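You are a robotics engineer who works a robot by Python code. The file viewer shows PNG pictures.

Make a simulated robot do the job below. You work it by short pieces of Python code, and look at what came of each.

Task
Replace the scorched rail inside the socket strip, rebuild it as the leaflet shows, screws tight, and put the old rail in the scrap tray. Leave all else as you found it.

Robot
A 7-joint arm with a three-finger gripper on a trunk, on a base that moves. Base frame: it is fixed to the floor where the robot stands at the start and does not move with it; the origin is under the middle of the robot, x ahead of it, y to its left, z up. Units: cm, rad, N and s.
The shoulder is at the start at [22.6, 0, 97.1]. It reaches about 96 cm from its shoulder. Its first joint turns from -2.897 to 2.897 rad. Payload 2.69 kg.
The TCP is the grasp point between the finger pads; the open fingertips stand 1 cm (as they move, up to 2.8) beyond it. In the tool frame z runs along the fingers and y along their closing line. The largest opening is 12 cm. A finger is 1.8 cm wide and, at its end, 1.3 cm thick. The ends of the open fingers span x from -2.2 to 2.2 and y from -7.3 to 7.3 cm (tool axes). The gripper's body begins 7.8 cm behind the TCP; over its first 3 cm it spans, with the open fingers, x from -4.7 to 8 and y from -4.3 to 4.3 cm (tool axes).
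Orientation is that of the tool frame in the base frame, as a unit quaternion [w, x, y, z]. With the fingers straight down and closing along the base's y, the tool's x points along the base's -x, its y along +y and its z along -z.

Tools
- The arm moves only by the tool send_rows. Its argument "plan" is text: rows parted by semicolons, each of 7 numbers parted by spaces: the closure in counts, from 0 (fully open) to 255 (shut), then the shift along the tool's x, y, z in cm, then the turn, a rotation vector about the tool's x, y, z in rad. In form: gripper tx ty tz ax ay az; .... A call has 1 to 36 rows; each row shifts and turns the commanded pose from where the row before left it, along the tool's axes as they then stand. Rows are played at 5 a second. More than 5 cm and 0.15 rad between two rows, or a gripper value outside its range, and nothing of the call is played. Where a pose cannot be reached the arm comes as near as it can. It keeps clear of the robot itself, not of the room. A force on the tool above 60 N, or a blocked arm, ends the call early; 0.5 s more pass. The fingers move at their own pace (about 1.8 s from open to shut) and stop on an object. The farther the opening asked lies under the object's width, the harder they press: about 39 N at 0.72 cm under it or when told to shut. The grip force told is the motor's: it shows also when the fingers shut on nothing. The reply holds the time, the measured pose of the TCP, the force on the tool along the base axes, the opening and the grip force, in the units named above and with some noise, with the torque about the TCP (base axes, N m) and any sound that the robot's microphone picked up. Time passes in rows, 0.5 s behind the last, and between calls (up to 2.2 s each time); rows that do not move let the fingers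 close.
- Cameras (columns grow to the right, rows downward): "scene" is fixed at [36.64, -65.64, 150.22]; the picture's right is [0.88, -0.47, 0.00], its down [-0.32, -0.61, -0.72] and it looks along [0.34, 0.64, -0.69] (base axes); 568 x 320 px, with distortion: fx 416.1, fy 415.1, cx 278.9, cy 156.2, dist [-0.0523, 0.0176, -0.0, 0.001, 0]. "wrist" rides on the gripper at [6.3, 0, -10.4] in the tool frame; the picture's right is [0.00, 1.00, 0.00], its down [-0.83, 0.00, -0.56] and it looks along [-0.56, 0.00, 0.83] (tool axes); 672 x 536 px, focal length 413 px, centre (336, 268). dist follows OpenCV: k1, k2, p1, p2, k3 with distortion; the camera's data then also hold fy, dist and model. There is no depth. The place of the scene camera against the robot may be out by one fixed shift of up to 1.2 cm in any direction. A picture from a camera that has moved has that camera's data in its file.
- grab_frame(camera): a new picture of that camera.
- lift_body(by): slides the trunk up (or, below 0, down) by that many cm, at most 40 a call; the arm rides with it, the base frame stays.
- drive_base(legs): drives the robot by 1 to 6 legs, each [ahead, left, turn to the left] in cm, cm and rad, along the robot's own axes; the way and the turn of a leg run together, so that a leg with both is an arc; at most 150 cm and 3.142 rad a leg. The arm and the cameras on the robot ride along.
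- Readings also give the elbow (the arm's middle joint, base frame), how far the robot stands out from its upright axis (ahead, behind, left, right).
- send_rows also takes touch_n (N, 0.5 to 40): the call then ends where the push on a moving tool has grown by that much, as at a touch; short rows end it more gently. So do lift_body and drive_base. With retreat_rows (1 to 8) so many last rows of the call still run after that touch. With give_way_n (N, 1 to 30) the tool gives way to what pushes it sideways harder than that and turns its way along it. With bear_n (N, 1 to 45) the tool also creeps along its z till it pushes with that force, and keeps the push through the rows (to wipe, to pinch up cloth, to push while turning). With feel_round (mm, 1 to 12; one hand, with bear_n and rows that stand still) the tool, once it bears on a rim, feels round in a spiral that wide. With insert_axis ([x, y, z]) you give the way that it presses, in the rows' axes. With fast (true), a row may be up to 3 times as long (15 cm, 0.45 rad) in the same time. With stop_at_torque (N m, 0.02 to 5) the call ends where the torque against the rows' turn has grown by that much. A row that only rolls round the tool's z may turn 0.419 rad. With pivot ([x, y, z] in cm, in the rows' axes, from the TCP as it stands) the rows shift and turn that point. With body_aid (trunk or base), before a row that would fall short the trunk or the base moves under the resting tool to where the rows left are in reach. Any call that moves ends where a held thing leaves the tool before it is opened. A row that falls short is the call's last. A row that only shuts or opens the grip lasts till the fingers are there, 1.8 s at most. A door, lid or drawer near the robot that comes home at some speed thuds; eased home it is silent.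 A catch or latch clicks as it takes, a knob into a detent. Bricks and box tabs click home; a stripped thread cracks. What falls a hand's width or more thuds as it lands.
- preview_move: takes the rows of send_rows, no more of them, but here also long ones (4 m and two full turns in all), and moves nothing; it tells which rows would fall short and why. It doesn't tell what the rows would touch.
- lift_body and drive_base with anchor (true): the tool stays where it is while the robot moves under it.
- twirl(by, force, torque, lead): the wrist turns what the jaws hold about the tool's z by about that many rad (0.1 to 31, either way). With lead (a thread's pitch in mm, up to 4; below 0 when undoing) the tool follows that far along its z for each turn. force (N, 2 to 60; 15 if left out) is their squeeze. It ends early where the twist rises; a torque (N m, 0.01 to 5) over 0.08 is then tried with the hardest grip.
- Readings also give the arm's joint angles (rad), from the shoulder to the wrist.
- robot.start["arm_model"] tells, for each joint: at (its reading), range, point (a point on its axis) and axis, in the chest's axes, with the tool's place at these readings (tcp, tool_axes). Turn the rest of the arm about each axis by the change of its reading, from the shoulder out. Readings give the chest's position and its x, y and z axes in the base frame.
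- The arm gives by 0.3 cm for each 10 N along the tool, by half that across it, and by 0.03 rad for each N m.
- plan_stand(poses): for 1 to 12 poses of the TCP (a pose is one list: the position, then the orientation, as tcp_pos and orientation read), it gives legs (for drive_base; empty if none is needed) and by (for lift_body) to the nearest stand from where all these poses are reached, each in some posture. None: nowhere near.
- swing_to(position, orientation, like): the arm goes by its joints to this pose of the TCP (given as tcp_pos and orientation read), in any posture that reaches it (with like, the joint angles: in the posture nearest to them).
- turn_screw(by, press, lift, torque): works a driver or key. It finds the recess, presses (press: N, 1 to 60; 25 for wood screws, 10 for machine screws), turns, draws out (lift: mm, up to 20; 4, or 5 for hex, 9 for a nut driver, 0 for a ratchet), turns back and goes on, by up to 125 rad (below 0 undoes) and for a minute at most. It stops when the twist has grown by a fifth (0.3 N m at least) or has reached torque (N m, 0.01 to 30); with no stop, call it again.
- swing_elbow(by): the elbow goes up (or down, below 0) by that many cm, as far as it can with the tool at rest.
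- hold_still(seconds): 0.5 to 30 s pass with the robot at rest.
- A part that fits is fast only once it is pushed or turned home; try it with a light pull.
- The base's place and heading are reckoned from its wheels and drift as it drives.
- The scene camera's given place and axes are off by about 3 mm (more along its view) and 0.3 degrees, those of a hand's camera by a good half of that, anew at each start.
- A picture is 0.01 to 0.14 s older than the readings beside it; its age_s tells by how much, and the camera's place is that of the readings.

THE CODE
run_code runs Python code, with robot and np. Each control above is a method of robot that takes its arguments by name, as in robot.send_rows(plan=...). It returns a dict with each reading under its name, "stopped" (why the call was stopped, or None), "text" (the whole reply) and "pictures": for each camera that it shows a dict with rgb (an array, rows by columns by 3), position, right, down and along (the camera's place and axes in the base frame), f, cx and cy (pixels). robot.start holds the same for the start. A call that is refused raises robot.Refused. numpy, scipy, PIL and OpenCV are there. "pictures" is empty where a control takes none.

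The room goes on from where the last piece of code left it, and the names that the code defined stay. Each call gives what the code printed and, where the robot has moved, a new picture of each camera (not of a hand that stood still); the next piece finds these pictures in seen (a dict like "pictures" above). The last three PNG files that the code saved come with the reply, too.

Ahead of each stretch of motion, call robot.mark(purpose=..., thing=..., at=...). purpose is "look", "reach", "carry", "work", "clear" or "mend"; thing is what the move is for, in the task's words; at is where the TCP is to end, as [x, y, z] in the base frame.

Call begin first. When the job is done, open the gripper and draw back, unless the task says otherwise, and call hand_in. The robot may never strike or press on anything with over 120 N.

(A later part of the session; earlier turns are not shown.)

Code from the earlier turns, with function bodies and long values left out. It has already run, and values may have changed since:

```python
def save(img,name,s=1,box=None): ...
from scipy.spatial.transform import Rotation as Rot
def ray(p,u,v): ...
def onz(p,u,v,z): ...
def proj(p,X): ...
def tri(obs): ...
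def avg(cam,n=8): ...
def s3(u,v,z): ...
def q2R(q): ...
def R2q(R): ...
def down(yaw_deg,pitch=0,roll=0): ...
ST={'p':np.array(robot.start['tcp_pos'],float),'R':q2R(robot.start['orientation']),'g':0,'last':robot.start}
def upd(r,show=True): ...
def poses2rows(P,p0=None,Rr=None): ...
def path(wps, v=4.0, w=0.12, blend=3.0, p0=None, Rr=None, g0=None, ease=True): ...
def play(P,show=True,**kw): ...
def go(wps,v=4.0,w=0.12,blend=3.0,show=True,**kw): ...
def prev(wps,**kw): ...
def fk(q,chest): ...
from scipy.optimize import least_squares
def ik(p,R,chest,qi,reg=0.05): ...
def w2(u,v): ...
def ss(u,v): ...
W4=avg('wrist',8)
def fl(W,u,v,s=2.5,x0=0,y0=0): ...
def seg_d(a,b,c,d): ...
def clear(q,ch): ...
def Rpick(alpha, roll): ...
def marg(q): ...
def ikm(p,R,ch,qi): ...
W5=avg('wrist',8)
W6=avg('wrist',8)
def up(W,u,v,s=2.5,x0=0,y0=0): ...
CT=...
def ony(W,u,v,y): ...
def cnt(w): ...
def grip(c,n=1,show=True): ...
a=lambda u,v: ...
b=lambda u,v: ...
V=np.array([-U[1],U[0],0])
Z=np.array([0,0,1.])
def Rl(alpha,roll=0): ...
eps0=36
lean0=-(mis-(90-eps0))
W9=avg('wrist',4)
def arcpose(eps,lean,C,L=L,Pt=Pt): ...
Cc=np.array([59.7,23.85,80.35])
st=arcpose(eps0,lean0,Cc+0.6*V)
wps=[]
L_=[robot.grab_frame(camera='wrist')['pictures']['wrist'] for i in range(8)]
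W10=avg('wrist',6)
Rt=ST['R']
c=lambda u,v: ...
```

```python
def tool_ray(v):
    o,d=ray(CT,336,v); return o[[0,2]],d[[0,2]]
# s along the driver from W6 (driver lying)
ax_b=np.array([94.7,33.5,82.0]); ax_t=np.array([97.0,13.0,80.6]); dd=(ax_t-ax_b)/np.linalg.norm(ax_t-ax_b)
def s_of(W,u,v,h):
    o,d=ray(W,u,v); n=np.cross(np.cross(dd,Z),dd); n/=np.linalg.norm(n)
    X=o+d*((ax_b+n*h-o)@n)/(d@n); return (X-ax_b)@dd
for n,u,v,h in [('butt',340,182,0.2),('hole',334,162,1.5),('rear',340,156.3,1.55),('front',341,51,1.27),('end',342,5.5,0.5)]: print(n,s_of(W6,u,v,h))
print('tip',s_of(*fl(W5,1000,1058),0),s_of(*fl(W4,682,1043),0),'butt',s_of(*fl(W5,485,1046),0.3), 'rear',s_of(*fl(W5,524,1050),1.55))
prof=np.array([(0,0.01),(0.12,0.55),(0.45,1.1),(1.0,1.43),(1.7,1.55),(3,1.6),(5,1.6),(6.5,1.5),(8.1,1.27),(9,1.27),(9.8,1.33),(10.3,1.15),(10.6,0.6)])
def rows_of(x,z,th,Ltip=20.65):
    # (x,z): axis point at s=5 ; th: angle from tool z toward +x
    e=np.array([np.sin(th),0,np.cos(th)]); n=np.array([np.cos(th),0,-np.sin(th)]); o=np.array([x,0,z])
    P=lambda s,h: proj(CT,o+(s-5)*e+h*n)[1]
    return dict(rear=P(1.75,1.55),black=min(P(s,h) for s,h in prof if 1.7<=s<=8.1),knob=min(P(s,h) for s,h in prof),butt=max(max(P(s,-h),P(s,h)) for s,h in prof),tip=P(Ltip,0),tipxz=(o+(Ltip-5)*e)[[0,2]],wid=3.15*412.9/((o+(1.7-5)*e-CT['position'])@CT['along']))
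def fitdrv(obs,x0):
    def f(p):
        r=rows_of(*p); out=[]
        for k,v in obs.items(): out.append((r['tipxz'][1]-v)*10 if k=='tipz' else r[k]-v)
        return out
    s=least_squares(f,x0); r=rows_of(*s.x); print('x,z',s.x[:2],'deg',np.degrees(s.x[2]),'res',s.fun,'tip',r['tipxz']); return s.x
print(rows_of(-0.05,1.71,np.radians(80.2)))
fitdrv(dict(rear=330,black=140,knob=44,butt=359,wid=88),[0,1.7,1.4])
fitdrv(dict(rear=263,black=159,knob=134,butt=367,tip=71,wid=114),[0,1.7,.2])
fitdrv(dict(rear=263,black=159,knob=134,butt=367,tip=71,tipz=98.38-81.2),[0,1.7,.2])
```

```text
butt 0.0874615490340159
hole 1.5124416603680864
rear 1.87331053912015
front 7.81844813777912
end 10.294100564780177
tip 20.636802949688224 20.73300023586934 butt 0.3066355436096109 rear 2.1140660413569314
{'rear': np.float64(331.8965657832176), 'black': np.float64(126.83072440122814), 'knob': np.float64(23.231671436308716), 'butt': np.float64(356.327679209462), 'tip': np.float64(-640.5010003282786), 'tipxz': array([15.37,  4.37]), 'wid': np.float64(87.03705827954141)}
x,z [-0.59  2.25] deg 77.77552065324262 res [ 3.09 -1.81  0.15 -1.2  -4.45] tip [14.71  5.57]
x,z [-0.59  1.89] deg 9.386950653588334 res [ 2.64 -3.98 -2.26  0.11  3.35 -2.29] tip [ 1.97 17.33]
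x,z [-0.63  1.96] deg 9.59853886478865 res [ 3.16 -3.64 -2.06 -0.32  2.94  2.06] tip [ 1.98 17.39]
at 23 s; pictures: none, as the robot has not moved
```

```python
prof=np.array([(0.05,0.01),(0.17,0.55),(0.5,1.1),(1.05,1.43),(1.87,1.55),(3,1.6),(5,1.6),(6.3,1.5),(7.82,1.25),(8.7,1.25),(9.5,1.31),(10.0,1.15),(10.3,0.6)])
def rows_of(x,z,th,Ltip=20.68):
    e=np.array([np.sin(th),0,np.cos(th)]); n=np.array([np.cos(th),0,-np.sin(th)]); o=np.array([x,0,z])
    P=lambda s,h: proj(CT,o+(s-5)*e+h*n)[1]
    return dict(rear=P(1.87,1.55),black=min(P(s,h) for s,h in prof if 1.7<=s<=7.9),knob=min(P(s,h) for s,h in prof),butt=max(max(P(s,-h),P(s,h)) for s,h in prof),tip=P(Ltip,0),tipxz=(o+(Ltip-5)*e)[[0,2]],wid=3.15*412.9/((o+(1.7-5)*e-CT['position'])@CT['along']))
fitdrv(dict(rear=330,black=140,knob=44,butt=359,wid=88),[0,1.7,1.4])
fitdrv(dict(rear=263,black=159,knob=134,butt=367,tip=71,wid=114),[0,1.7,.2])
fitdrv(dict(rear=263,black=159,knob=134,butt=367,tip=71,tipz=98.38-81.2),[0,1.7,.2])
# fingers in this picture, as a check of the camera's own place
for n,u,v,y in [('single tip +x',236+165/3,563/3,-1.58-0.12),('single base -x',236+113/3,944/3,-1.58-.12),('single base +x',236+100/3,785/3,-1.7),('pair1 tip +',236+463/3,452/3,1.58-.12),('pair1 tip -',236+454/3,600/3,1.46),('pair2 base -',236+500/3,1048/3,1.46)]:
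    print(n,ony(CT,u,v,y))
```

```text
x,z [-0.24  1.86] deg 76.74774468125416 res [ 0.64 -0.45  0.   -0.12 -1.24] tip [15.02  5.45]
x,z [-0.51  1.76] deg 9.683212091759525 res [ 0.34 -0.96 -0.56  0.41  0.73 -0.94] tip [ 2.13 17.22]
x,z [-0.53  1.8 ] deg 9.786395357228859 res [ 0.57 -0.78 -0.43  0.13  0.55  0.69] tip [ 2.14 17.25]
single tip +x [ 0.09 -1.7   4.23]
single base -x [-1.05 -1.7  -1.78]
single base +x [ 0.55 -1.7  -1.58]
pair1 tip + [2.71 1.46 0.56]
pair1 tip - [1.34 1.46 0.42]
pair2 base - [-0.23  1.46 -3.9 ]
at 23 s; pictures: none, as the robot has not moved
```

```python
p=ST['p'].copy()
go([(p-2.4*V+0.35*Z,Rl(0))],v=0.8)
W11=avg('wrist',3)
save(W11['rgb'],'a.png',3,(236,0,436,400))
```

```text
t 24.1 p [59.81 23.58 98.58] ypr [97.13  0.15  0.17] F [-1.3, 1.2, 17.7] T [0.18, 0.12, 0.03] w 3.16 gf 13.1 stop None
   | joints allow a turn about the tool's z of: [2.443, -0.349]
at 24 s; pictures: scene, wrist, a.png
```

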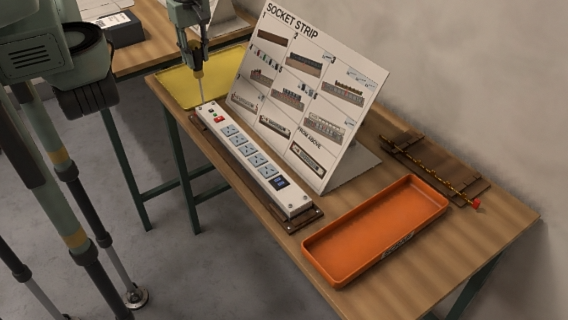

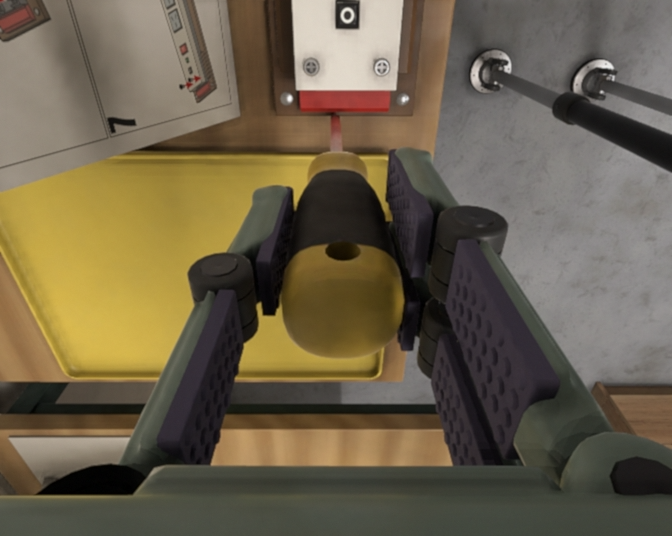

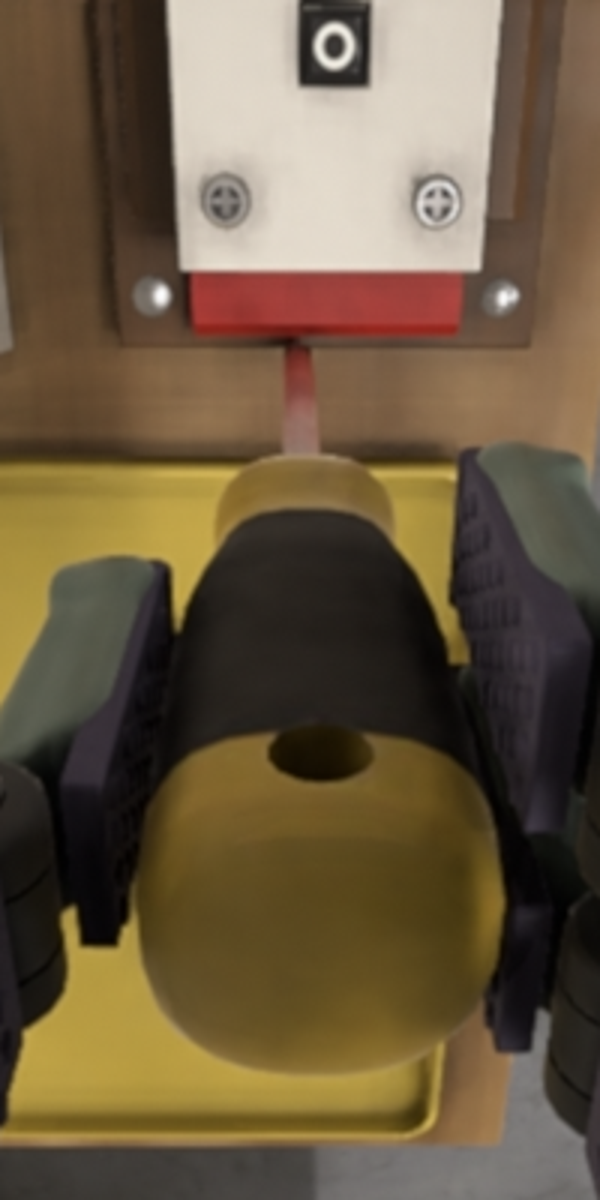

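```python
fitdrv(dict(rear=243,black=170,knob=151,butt=358,tip=113,wid=119),[0,1.7,.05])
fitdrv(dict(rear=243,black=170,knob=151,butt=358,tip=113,tipz=98.58-81.2),[0,1.7,.05])
save(W11['rgb'],'a.png',10,(285,45,405,165))
```

```text
x,z [-0.48  1.63] deg 0.38265663907704567 res [ 0.28 -2.11  0.15  0.7   0.95 -1.18] tip [-0.38 17.31]
x,z [-0.54  1.72] deg 0.580371501864087 res [ 0.82 -1.74  0.4  -0.13  0.65  0.21] tip [-0.38 17.4 ]
at 24 s; pictures: a.png
```

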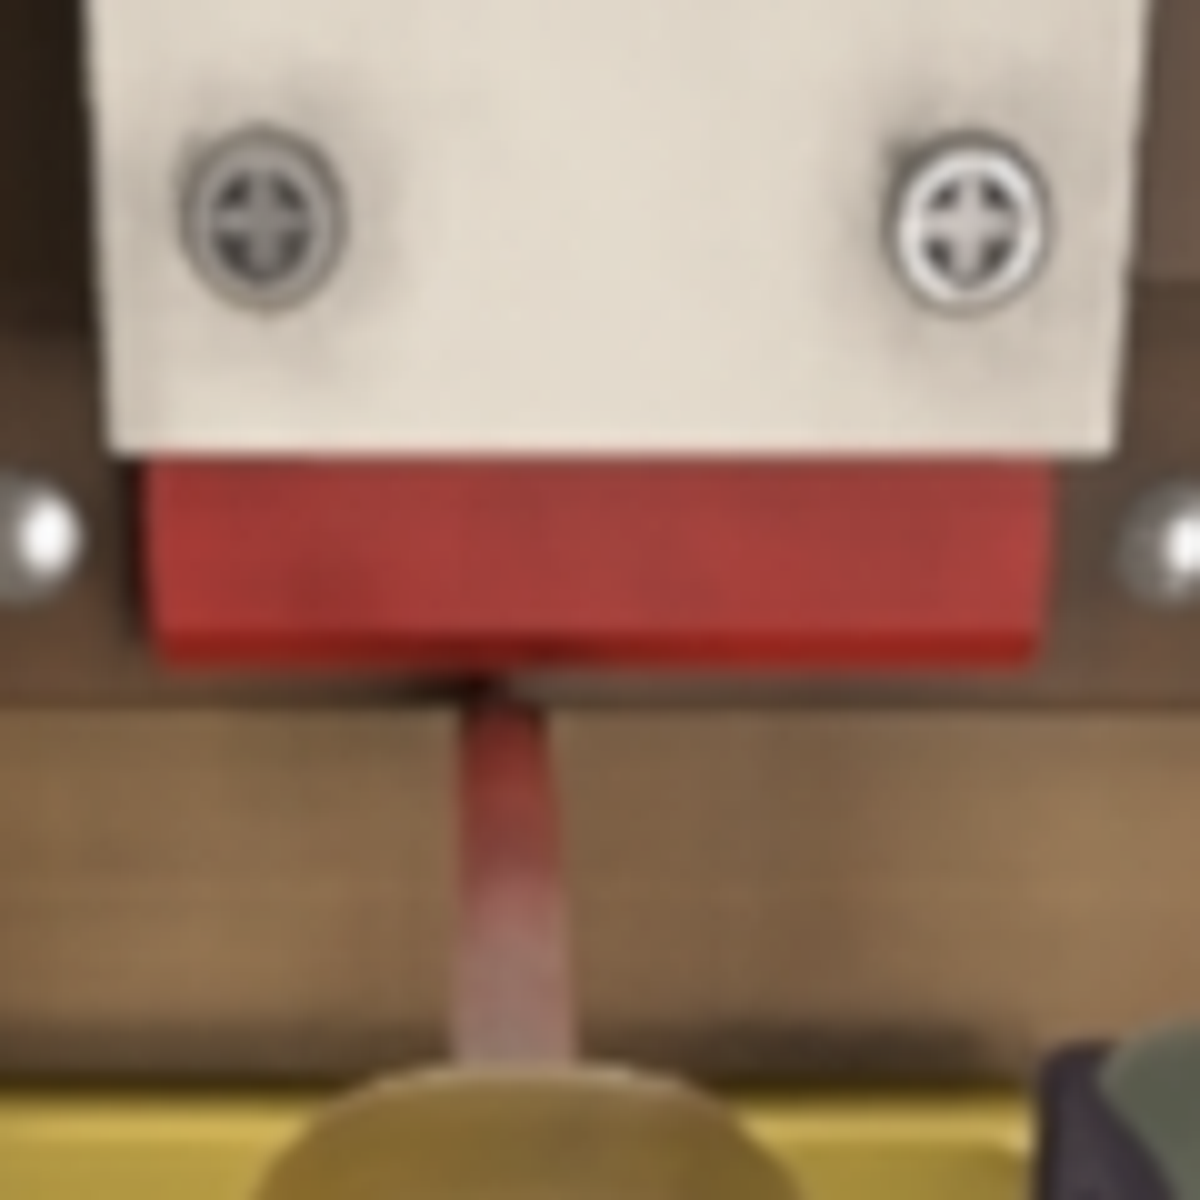

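```python
TIP=np.array([-0.38,-0.05,17.4])
d=lambda u,v: up(W11,u,v,10,285,45)
print(onz(*d(968,222),84.9),onz(*d(263,218),84.9))
SC={'LN':onz(*d(968,222),84.9),'LF':onz(*d(263,218),84.9)}
ST['p']=ST['p']-[0,0,0.53]
Rd=Rl(0)
tg=SC['LN']+[0,0,0.8]-Rd.apply(TIP)
robot.mark(purpose='reach',thing='near left screw',at=list(np.round(tg,1)))
p=ST['p'].copy()
go([(p+[0,0.15,1.5],Rd,ST['g']),(p+[-0.3,0.2,6.0],Rd,255),(tg+[0,0,1.0],Rd,255),(tg,Rd,255)],v=2.0,blend=1.5)
r=ST['last'];print(r['joint angles'],r['elbow'])
W12=avg('wrist',3)
save(W12['rgb'],'a.png',10,(285,55,405,175))
```

```text
[57.95 20.15 84.9 ] [61.63 20.61 84.9 ]
t 25.9 p [ 58.03  19.85 102.98] ypr [97.54  0.46  0.36] F [-0.9, 0.2, -1.4] T [-0.03, -0.01, 0.02] w 3.16 gf 37.1 stop None
   | joints allow a turn about the tool's z of: [2.618, 0.0]
[-1.637, 1.941, 0.908, 2.347, 0.829, 1.724, 0.538] [34.2, 46.03, 118.44]
at 26 s; pictures: scene, wrist, a.png
```

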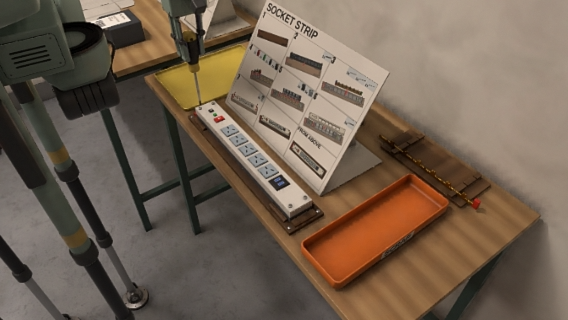

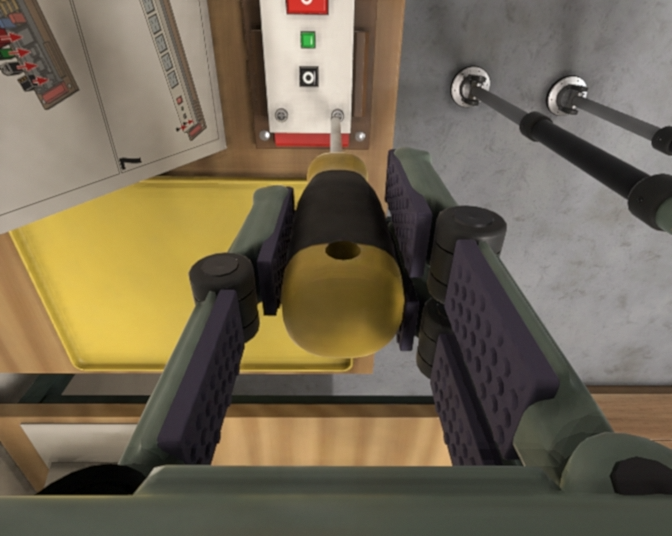

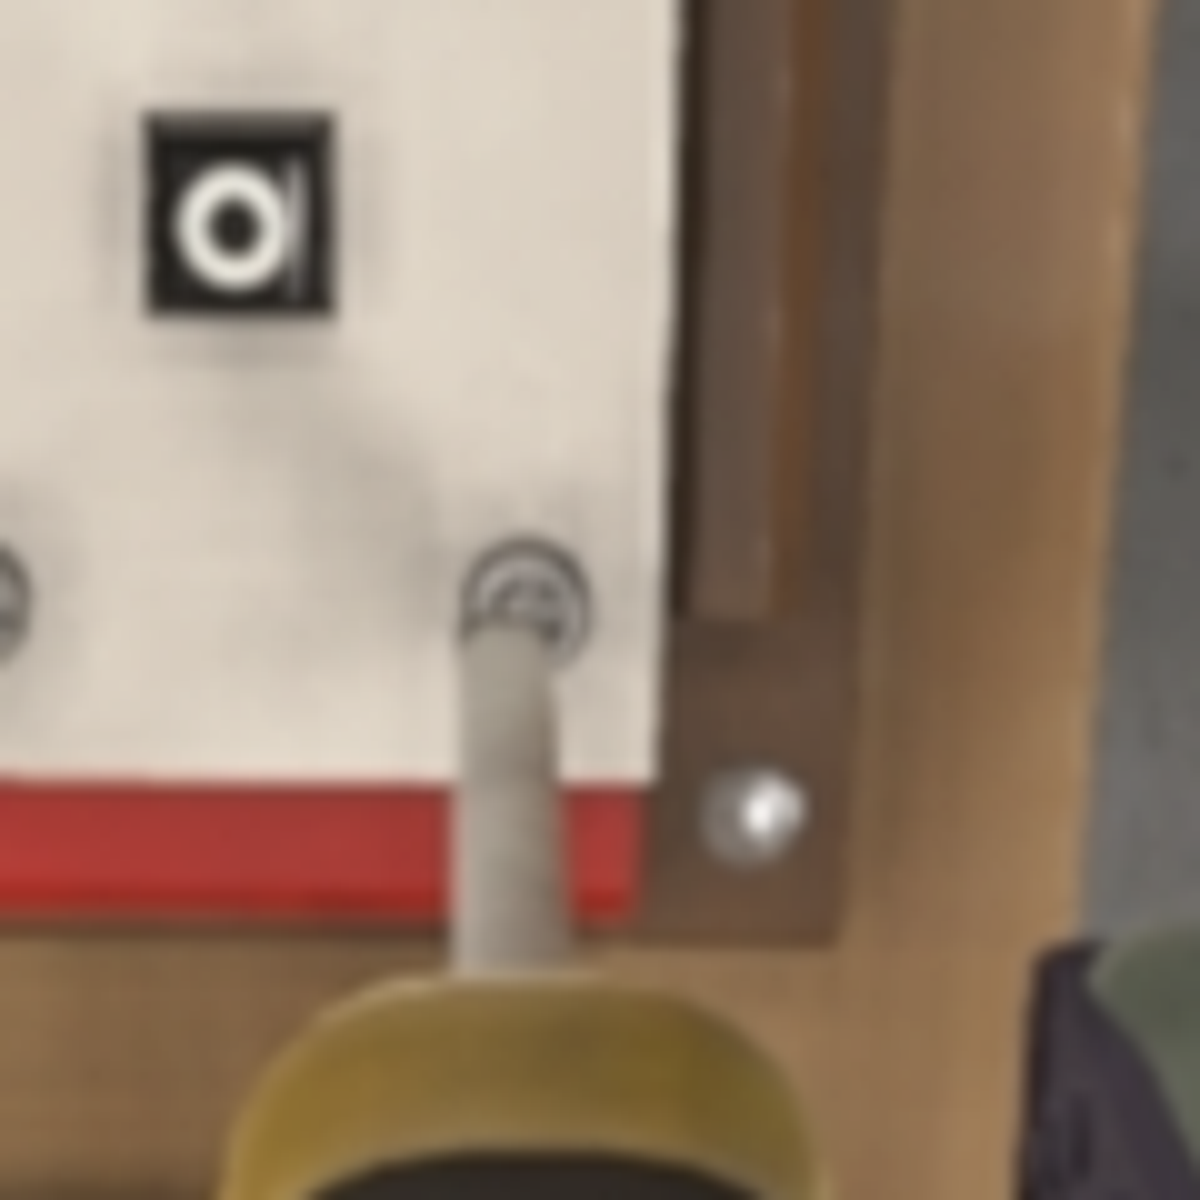

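```python
for s in (-0.4,0.4):
    print(robot.preview_move(plan='; '.join(['255 0 0 0 0 0 %f'%s]*7))['text'])
print(ST['last']['text'])
```

```text
every row is in reach
would fall short: row 7 (row 7: joint 6, 7 at its end (1 is at the shoulder); short by 0.2 cm and 0.07 rad; another posture of the arm reaches the last pose; with body_aid the robot looks for a place from which the rows are in reach)
time_s: 25.9
tcp_pos: [58.03, 19.85, 102.98]
orientation: [0.005, 0.752, -0.659, 0.001]
wrist_force: [-0.9, 0.2, -1.4]
torque: [-0.03, -0.01, 0.02]
gripper_width: 3.16
grip_force: 37.1
joint angles: [-1.637, 1.941, 0.908, 2.347, 0.829, 1.724, 0.538]
elbow: [34.2, 46.03, 118.44]
joints allow a turn about the tool's z of: [2.618, 0.0]
trunk travel left (down, up): [-61.2, 0.2]
robot x, y, heading: [10.88, 13.11, -0.005]
stands out: [52.3, 30.6, 40.5, 30.6]
chest position: [23.46, 13.08, 103.66]
chest axes: [[1.0, -0.001, -0.0001], [0.001, 1.0, -0.0001], [0.0001, 0.0001, 1.0]]
at 26 s; pictures: scene, wrist
```

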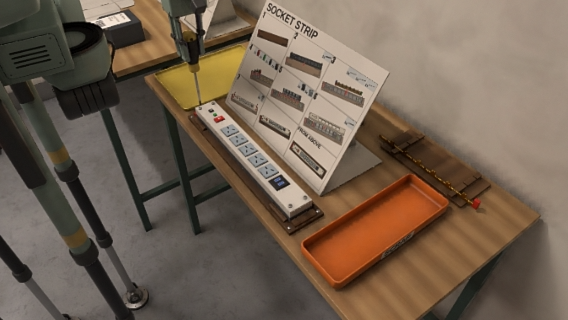

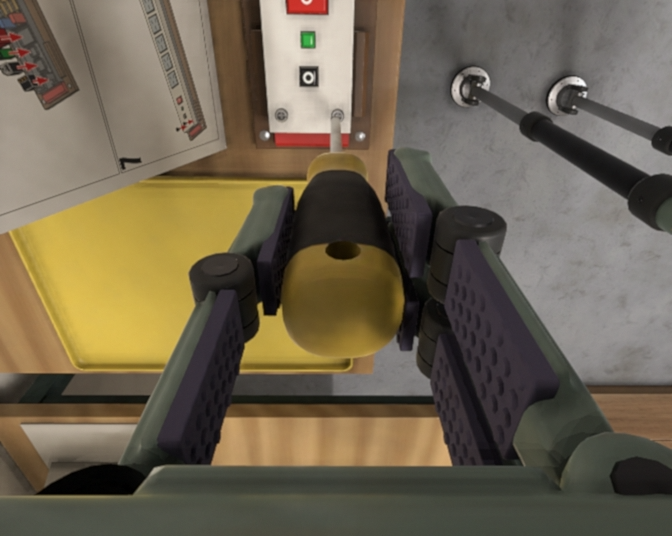

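```python
robot.mark(purpose='work',thing='near left screw (undo)',at=list(np.round(ST['p'],1)))
upd(robot.send_rows(plan='255 -0.27 0.15 0 0 0 0'))
W13=avg('wrist',2)
save(W13['rgb'],'a.png',10,(285,55,405,175))
r=upd(robot.turn_screw(by=-30,press=12,lift=4))
print(r['text'])
W14=avg('wrist',2)
save(W14['rgb'],'b.png',10,(285,55,405,175))
```

```text
t 26.4 p [ 57.79  20.1  102.95] ypr [97.71  0.46  0.36] F [0.0, -0.1, -0.6] T [-0.02, 0.02, 0.0] w 3.16 gf 36.9 stop None
   | joints allow a turn about the tool's z of: [2.618, 0.0]
t 47.7 p [ 57.87  20.46 101.87] ypr [47.03  1.65  0.22] F [-0.3, -0.2, -0.7] T [0.01, 0.0, 0.01] w 3.16 gf 37.3 stop the arm was blocked; the commanded pose is now the measured one
   | the upper arm leant on something, up to 66 N
   | hardest press of base, trunk or arm so far: 66 N
   | stops so far: 1
   | stopped: the arm was blocked; the commanded pose is now the measured one
   | turned: 0.0
time_s: 47.7
tcp_pos: [57.87, 20.46, 101.87]
orientation: [-0.014, -0.399, 0.917, -0.004]
wrist_force: [-0.3, -0.2, -0.7]
torque: [0.01, 0.0, 0.01]
gripper_width: 3.16
grip_force: 37.3
joint angles: [-1.703, 1.983, 0.951, 2.36, 0.819, 1.66, 1.491]
elbow: [32.3, 45.2, 119.62]
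the upper arm leant on something, up to 66 N
trunk travel left (down, up): [-61.3, 0.0]
robot x, y, heading: [10.88, 13.11, -0.005]
stands out: [52.5, 30.6, 40.1, 30.6]
chest position: [23.45, 13.07, 103.69]
chest axes: [[1.0, -0.001, 0.0], [0.001, 1.0, 0.0], [0.0, 0.0, 1.0]]
hardest press of base, trunk or arm so far: 66 N
stops so far: 1
stopped: the arm was blocked; the commanded pose is now the measured one
turned: 0.0
at 48 s; hardest press of base, trunk or arm so far: 66 N; pictures: scene, wrist, a.png, b.png
```

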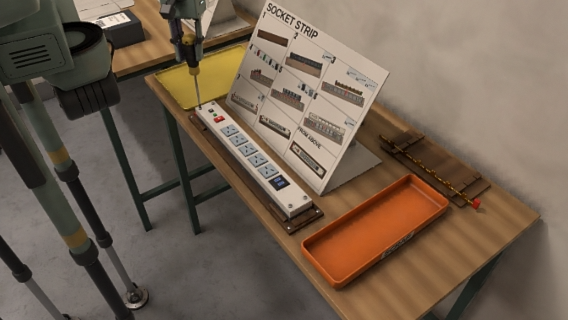

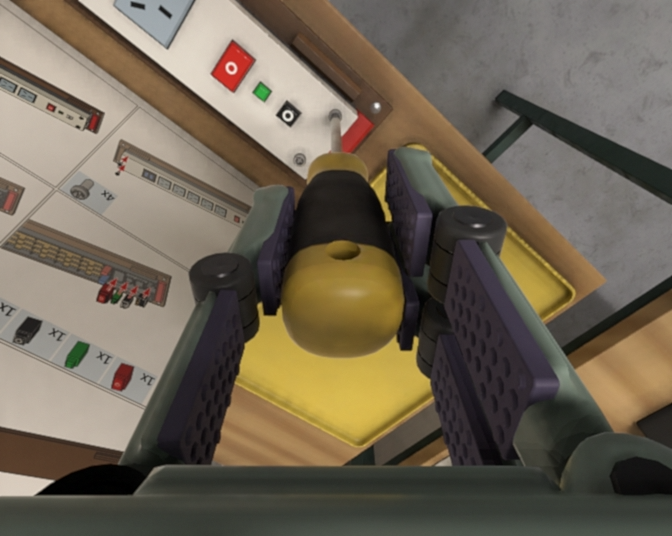

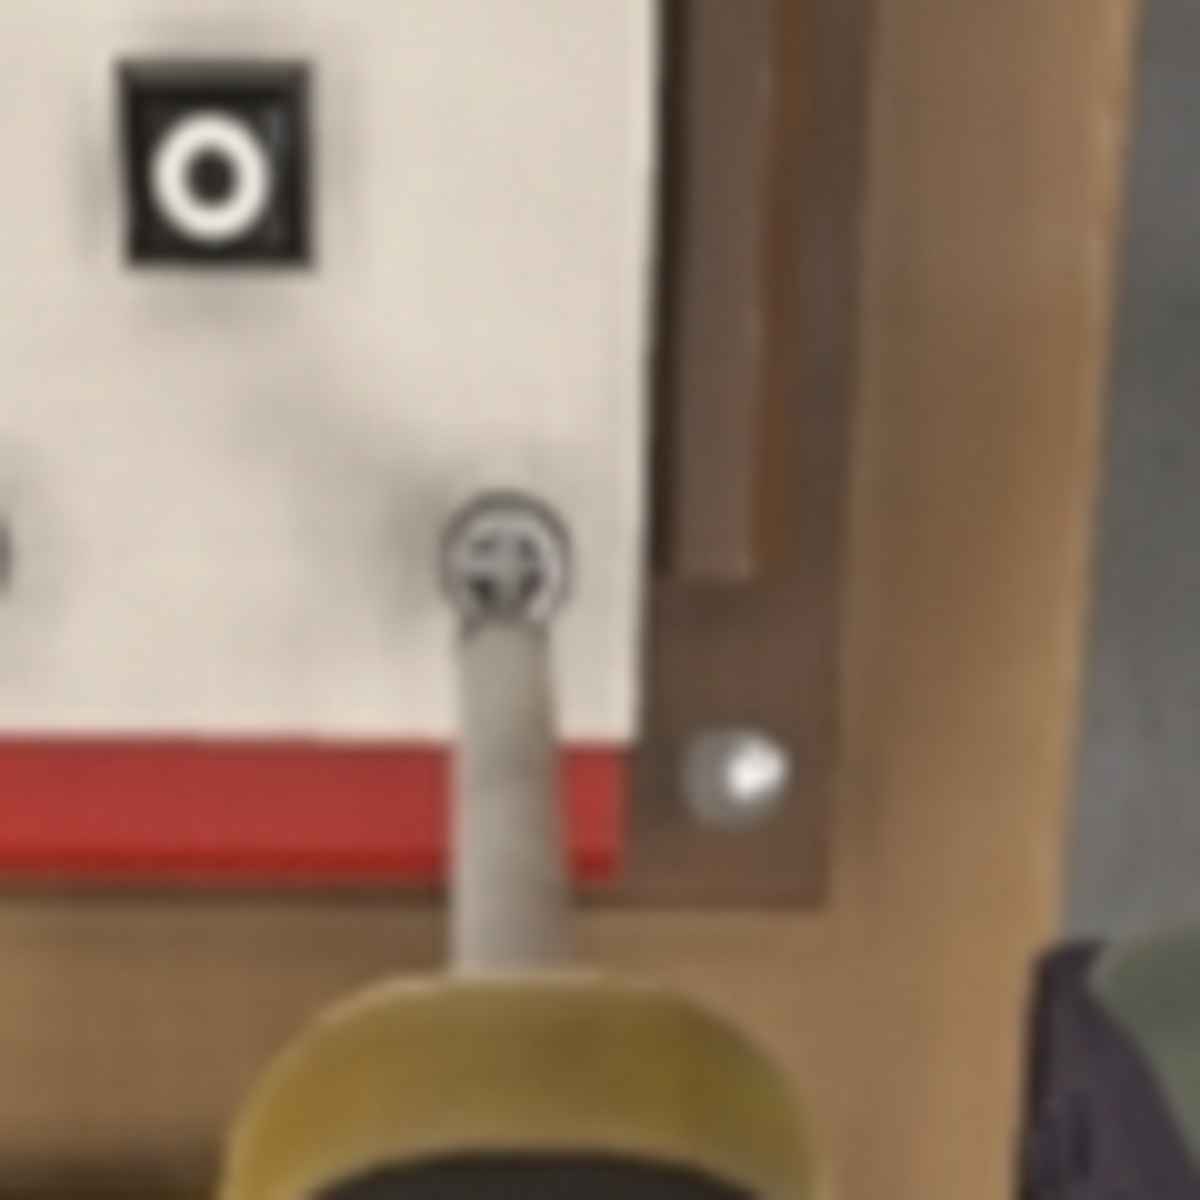

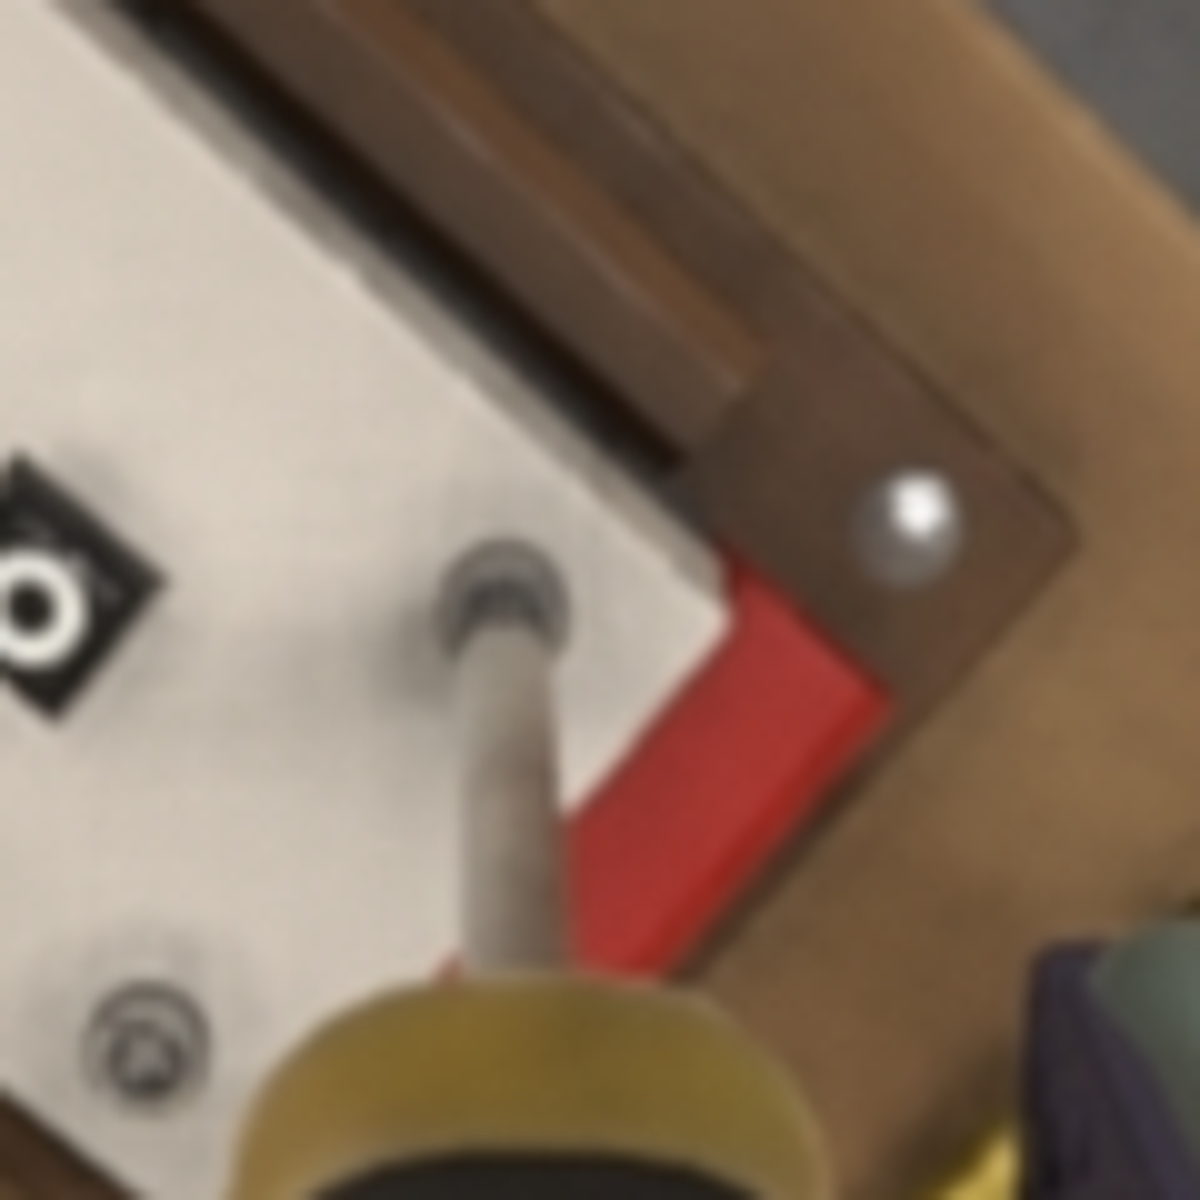

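```python
S2=avg('scene',2); save(S2['rgb'],'a.png',6,(0,0,230,170))
robot.mark(purpose='mend',thing='elbow away from the body',at=list(np.round(ST['p'],1)))
r=upd(robot.swing_elbow(by=-6)); print(r['joint angles'],r['elbow'])
for b in [(-8,0),(-11,0),(-11,3),(-14,0),(-14,4)]:
    ch=np.array(r['chest position'])+[b[0],b[1],0]; qq=np.array(r['joint angles']); print(b)
    for p in ([58,20,103.],[67,-18.6,103.]):
        q2,e=ikm(np.array(p),Rl(0),ch,qq); print('   screw',round(e,2),q2,fk(q2,ch)[2][3],clear(q2,ch))
```

```text
t 48.7 p [ 57.88  20.48 101.87] ypr [46.67  1.64 -0.04] F [0.2, -0.1, -0.1] T [-0.01, -0.05, 0.02] w 3.16 gf 37.5 stop None
   | hardest press of base, trunk or arm so far: 66 N
   | stops so far: 1
[-1.553, 1.792, 0.899, 2.358, 0.888, 1.841, 1.34] [36.91, 47.64, 113.73]
(-8, 0)
   screw 0.0 [-1.41  1.92  1.06  2.15  0.99  1.77  0.55] [ 33.79  45.36 117.63] [47.38 31.7  23.68]
   screw 0.0 [-0.17  1.94  1.36  1.52  1.2   1.79  0.02] [ 58.78  15.43 117.47] [26.71 26.71 19.74]
(-11, 0)
   screw 0.0 [-1.34  1.93  1.11  2.07  1.03  1.77  0.58] [ 33.11  44.68 117.61] [49.08 31.7  23.68]
   screw 0.0 [-0.15  1.95  1.39  1.42  1.22  1.79  0.1 ] [ 55.85  14.58 117.42] [29.47 28.32 19.74]
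(-11, 3)
   screw 0.0 [-1.27  1.93  1.1   2.08  1.02  1.77  0.49] [ 35.41  46.8  117.62] [48.34 31.7  23.68]
   screw 0.0 [-0.06  1.95  1.42  1.33  1.23  1.79  0.1 ] [ 55.87  14.57 117.39] [29.45 28.31 19.74]
(-14, 0)
   screw 0.0 [-1.27  1.93  1.16  1.98  1.07  1.77  0.61] [ 32.33  43.85 117.59] [50.54 31.7  23.68]
   screw 0.0 [-0.12  1.95  1.43  1.3   1.23  1.8   0.19] [ 52.9   13.42 117.37] [32.33 28.52 19.74]
(-14, 4)
   screw 0.0 [-1.18  1.93  1.15  2.    1.06  1.77  0.5 ] [ 35.11  46.53 117.6 ] [49.58 31.7  23.68]
   screw 0.0 [0.01 1.95 1.47 1.18 1.25 1.8  0.2 ] [ 52.72  13.32 117.32] [32.5  28.52 19.74]
at 49 s; hardest press of base, trunk or arm so far: 66 N; pictures: scene, wrist, a.png
```

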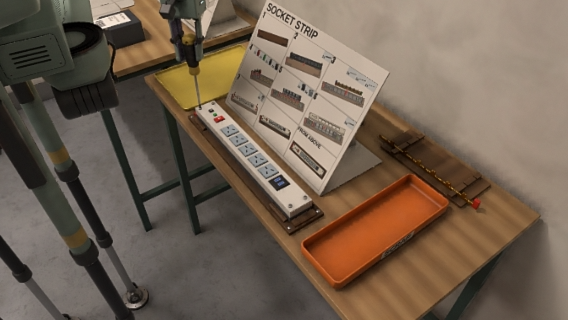

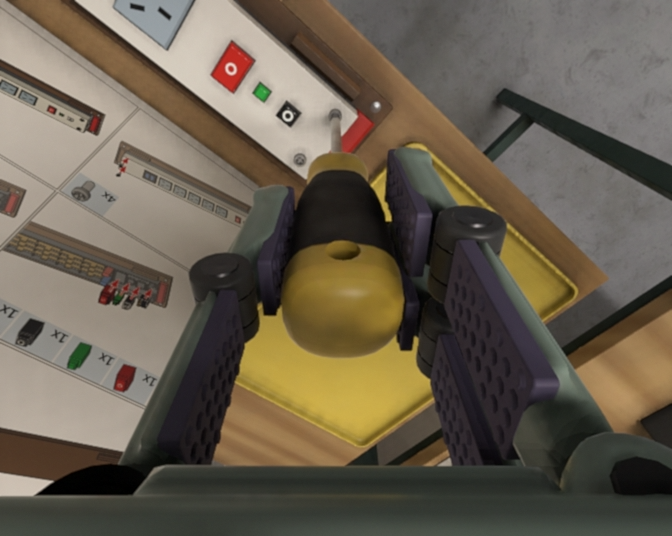

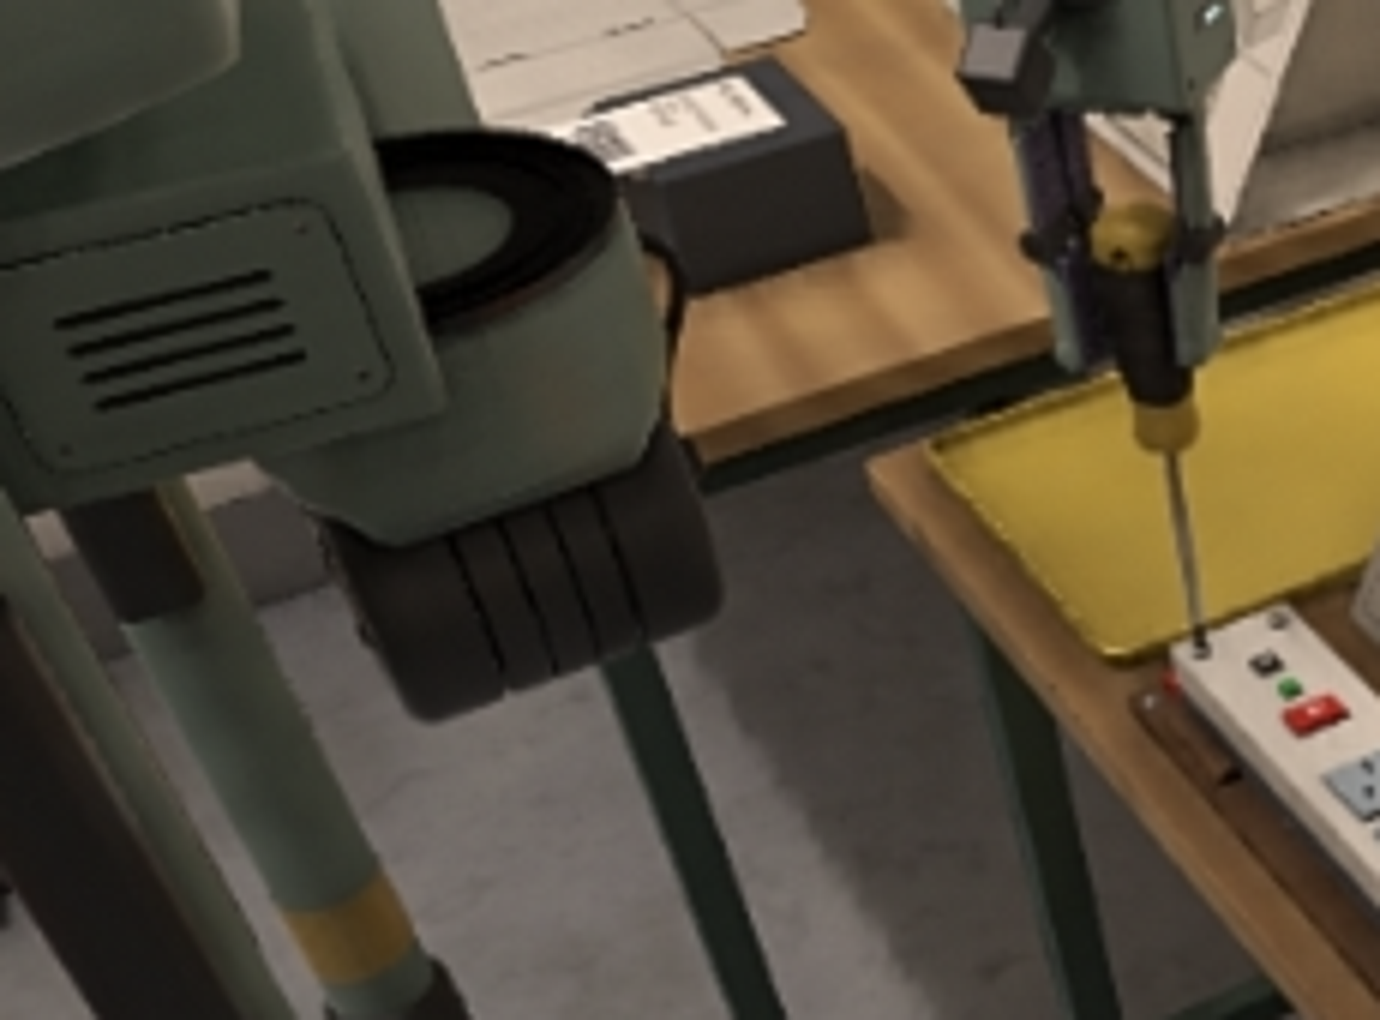

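```python
robot.mark(purpose='mend',thing='stand for the screws',at=list(np.round(ST['p']+[0,0,1.5],1)))
tipw=ST['p']+ST['R'].apply(TIP); print('tip in recess',tipw)
Rd=down(46.7)
go([(tipw+[0,0,1.6]-Rd.apply(TIP),Rd,255)],v=1.0)
r=upd(robot.drive_base(legs=[[-10,-11.2,0.45]],anchor=True)); print(r['joint angles'],r['elbow'],r['robot x, y, heading'],r['chest position'])
W15=avg('wrist',2)
save(W15['rgb'],'a.png',10,(275,55,395,175))
```

```text
tip in recess [57.84 20.35 84.47]
t 49.7 p [ 57.38  20.06 103.55] ypr [46.77 -0.26  0.01] F [-0.8, -1.2, -1.0] T [-0.04, -0.04, -0.02] w 3.16 gf 37.3 stop None
   | joints allow a turn about the tool's z of: [1.745, -0.349]
   | hardest press of base, trunk or arm so far: 66 N
   | stops so far: 1
t 54.0 p [ 57.15  20.84 103.48] ypr [47.18  0.26 -0.01] F [0.3, -0.2, -1.4] T [0.05, -0.02, 0.0] w 3.16 gf 36.9 stop None
   | hardest press of base, trunk or arm so far: 66 N
   | stops so far: 1
[-1.049, 1.99, 1.108, 2.094, 0.972, 1.724, 1.588] [29.21, 41.94, 119.81] [3.41, 0.05, 0.466] [15.19, 5.74, 103.62]
at 54 s; hardest press of base, trunk or arm so far: 66 N; pictures: scene, wrist, a.png
```

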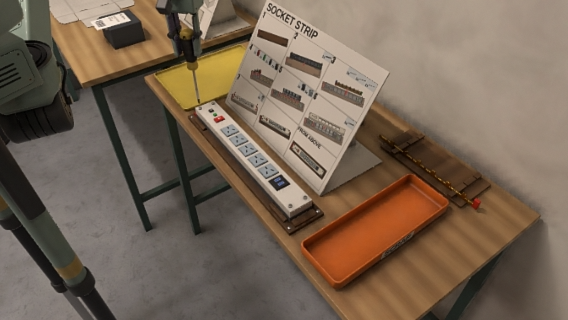

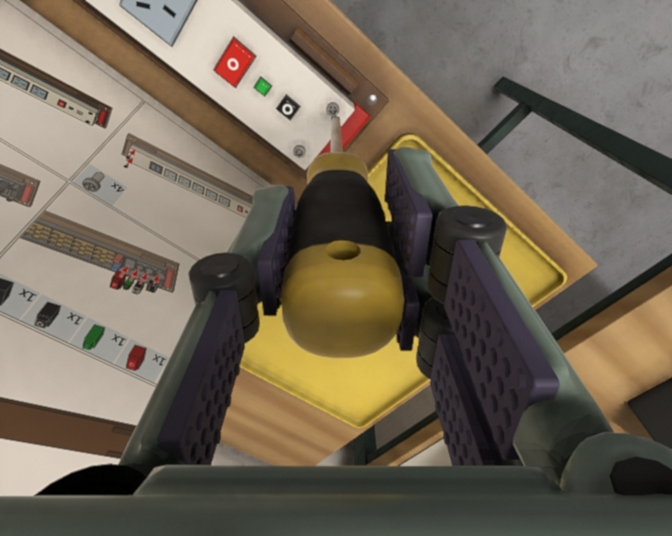

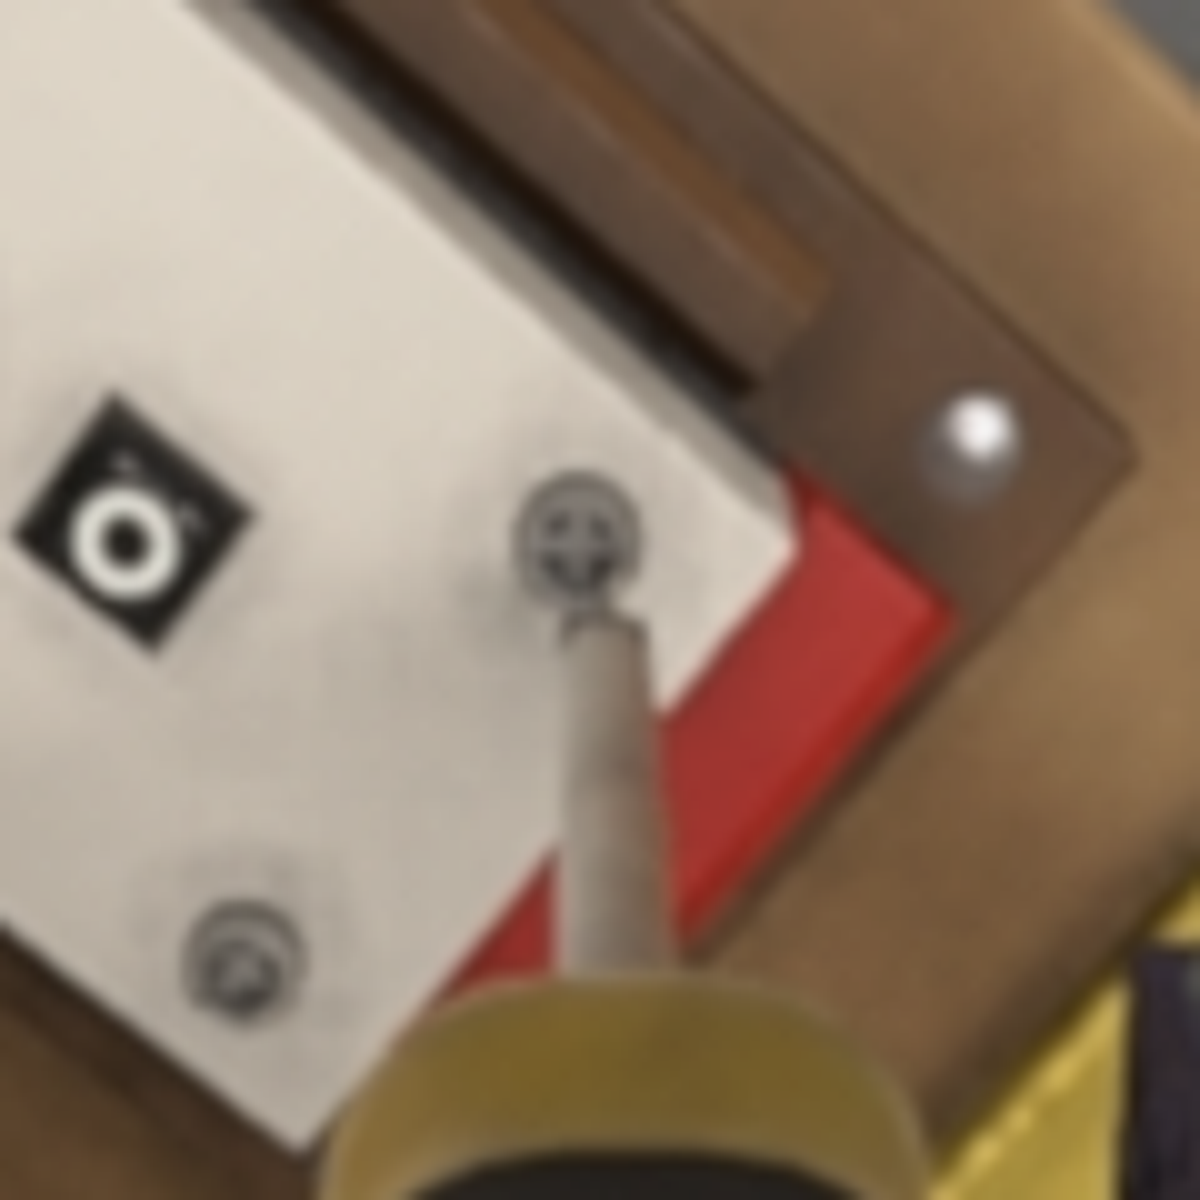

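```python
def tool_pt(u,v,zt):
    o,d=ray(CT,u,v); return o+d*(zt-o[2])/d[2]
t_=tool_pt(334.85,114.85,17.27); print(t_); TIP=np.array([t_[0],t_[1],17.4])
def aim(u,v,zring,gap=0.5,zhead=None):
    # shift (base axes) that puts the tip over the ring centre seen at (u,v)
    if zhead is None: zhead=zring+0.3
    o,d=ray(CT,u,v); o=ST['p']+ST['R'].apply(o); d=ST['R'].apply(d); X=o+d*(zring-o[2])/d[2]
    tip=ST['p']+ST['R'].apply(TIP); return X,np.array([X[0],X[1],zhead+gap])-tip
X,dv=aim(332.15,108.15,84.6); print(X,dv)
SC['LN']=X; SC['LF']=aim(274.55+24.3,54.55+96.2,84.6)[0]; print(SC)
robot.mark(purpose='work',thing='near left screw (undo)',at=list(np.round(ST['p']+dv,1)))
go([(ST['p']+dv,None,255)])
r=upd(robot.turn_screw(by=-30,press=12,lift=4))
print(r['joint angles'],r['elbow'])
W16=avg('wrist',2)
save(W16['rgb'],'b.png',10,(275,55,395,175))
```

```text
[-0.42 -0.07 17.27]
[57.54 20.87 84.6 ] [ 0.1  -0.17 -0.68]
{'LN': array([57.54, 20.87, 84.6 ]), 'LF': array([61.29, 21.38, 84.6 ])}
t 54.5 p [ 57.3   20.66 102.79] ypr [47.18  0.06  0.15] F [0.0, 0.0, -1.0] T [-0.01, -0.03, 0.04] w 3.16 gf 36.8 stop None
   | joints allow a turn about the tool's z of: [1.571, -4.712]
   | hardest press of base, trunk or arm so far: 66 N
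   | stops so far: 1
t 102.8 p [ 57.66  20.85 102.56] ypr [-83.51   0.88   0.29] F [-0.4, 0.6, -1.6] T [0.01, 0.02, 0.0] w 3.16 gf 37.1 stop None
   | hardest press of base, trunk or arm so far: 66 N
   | stops so far: 1
   | turned: -8.779
[-1.133, 2.171, 1.199, 2.107, 0.892, 1.546, -2.304] [26.55, 39.39, 124.96]
at 103 s; hardest press of base, trunk or arm so far: 66 N; pictures: scene, wrist, b.png
```

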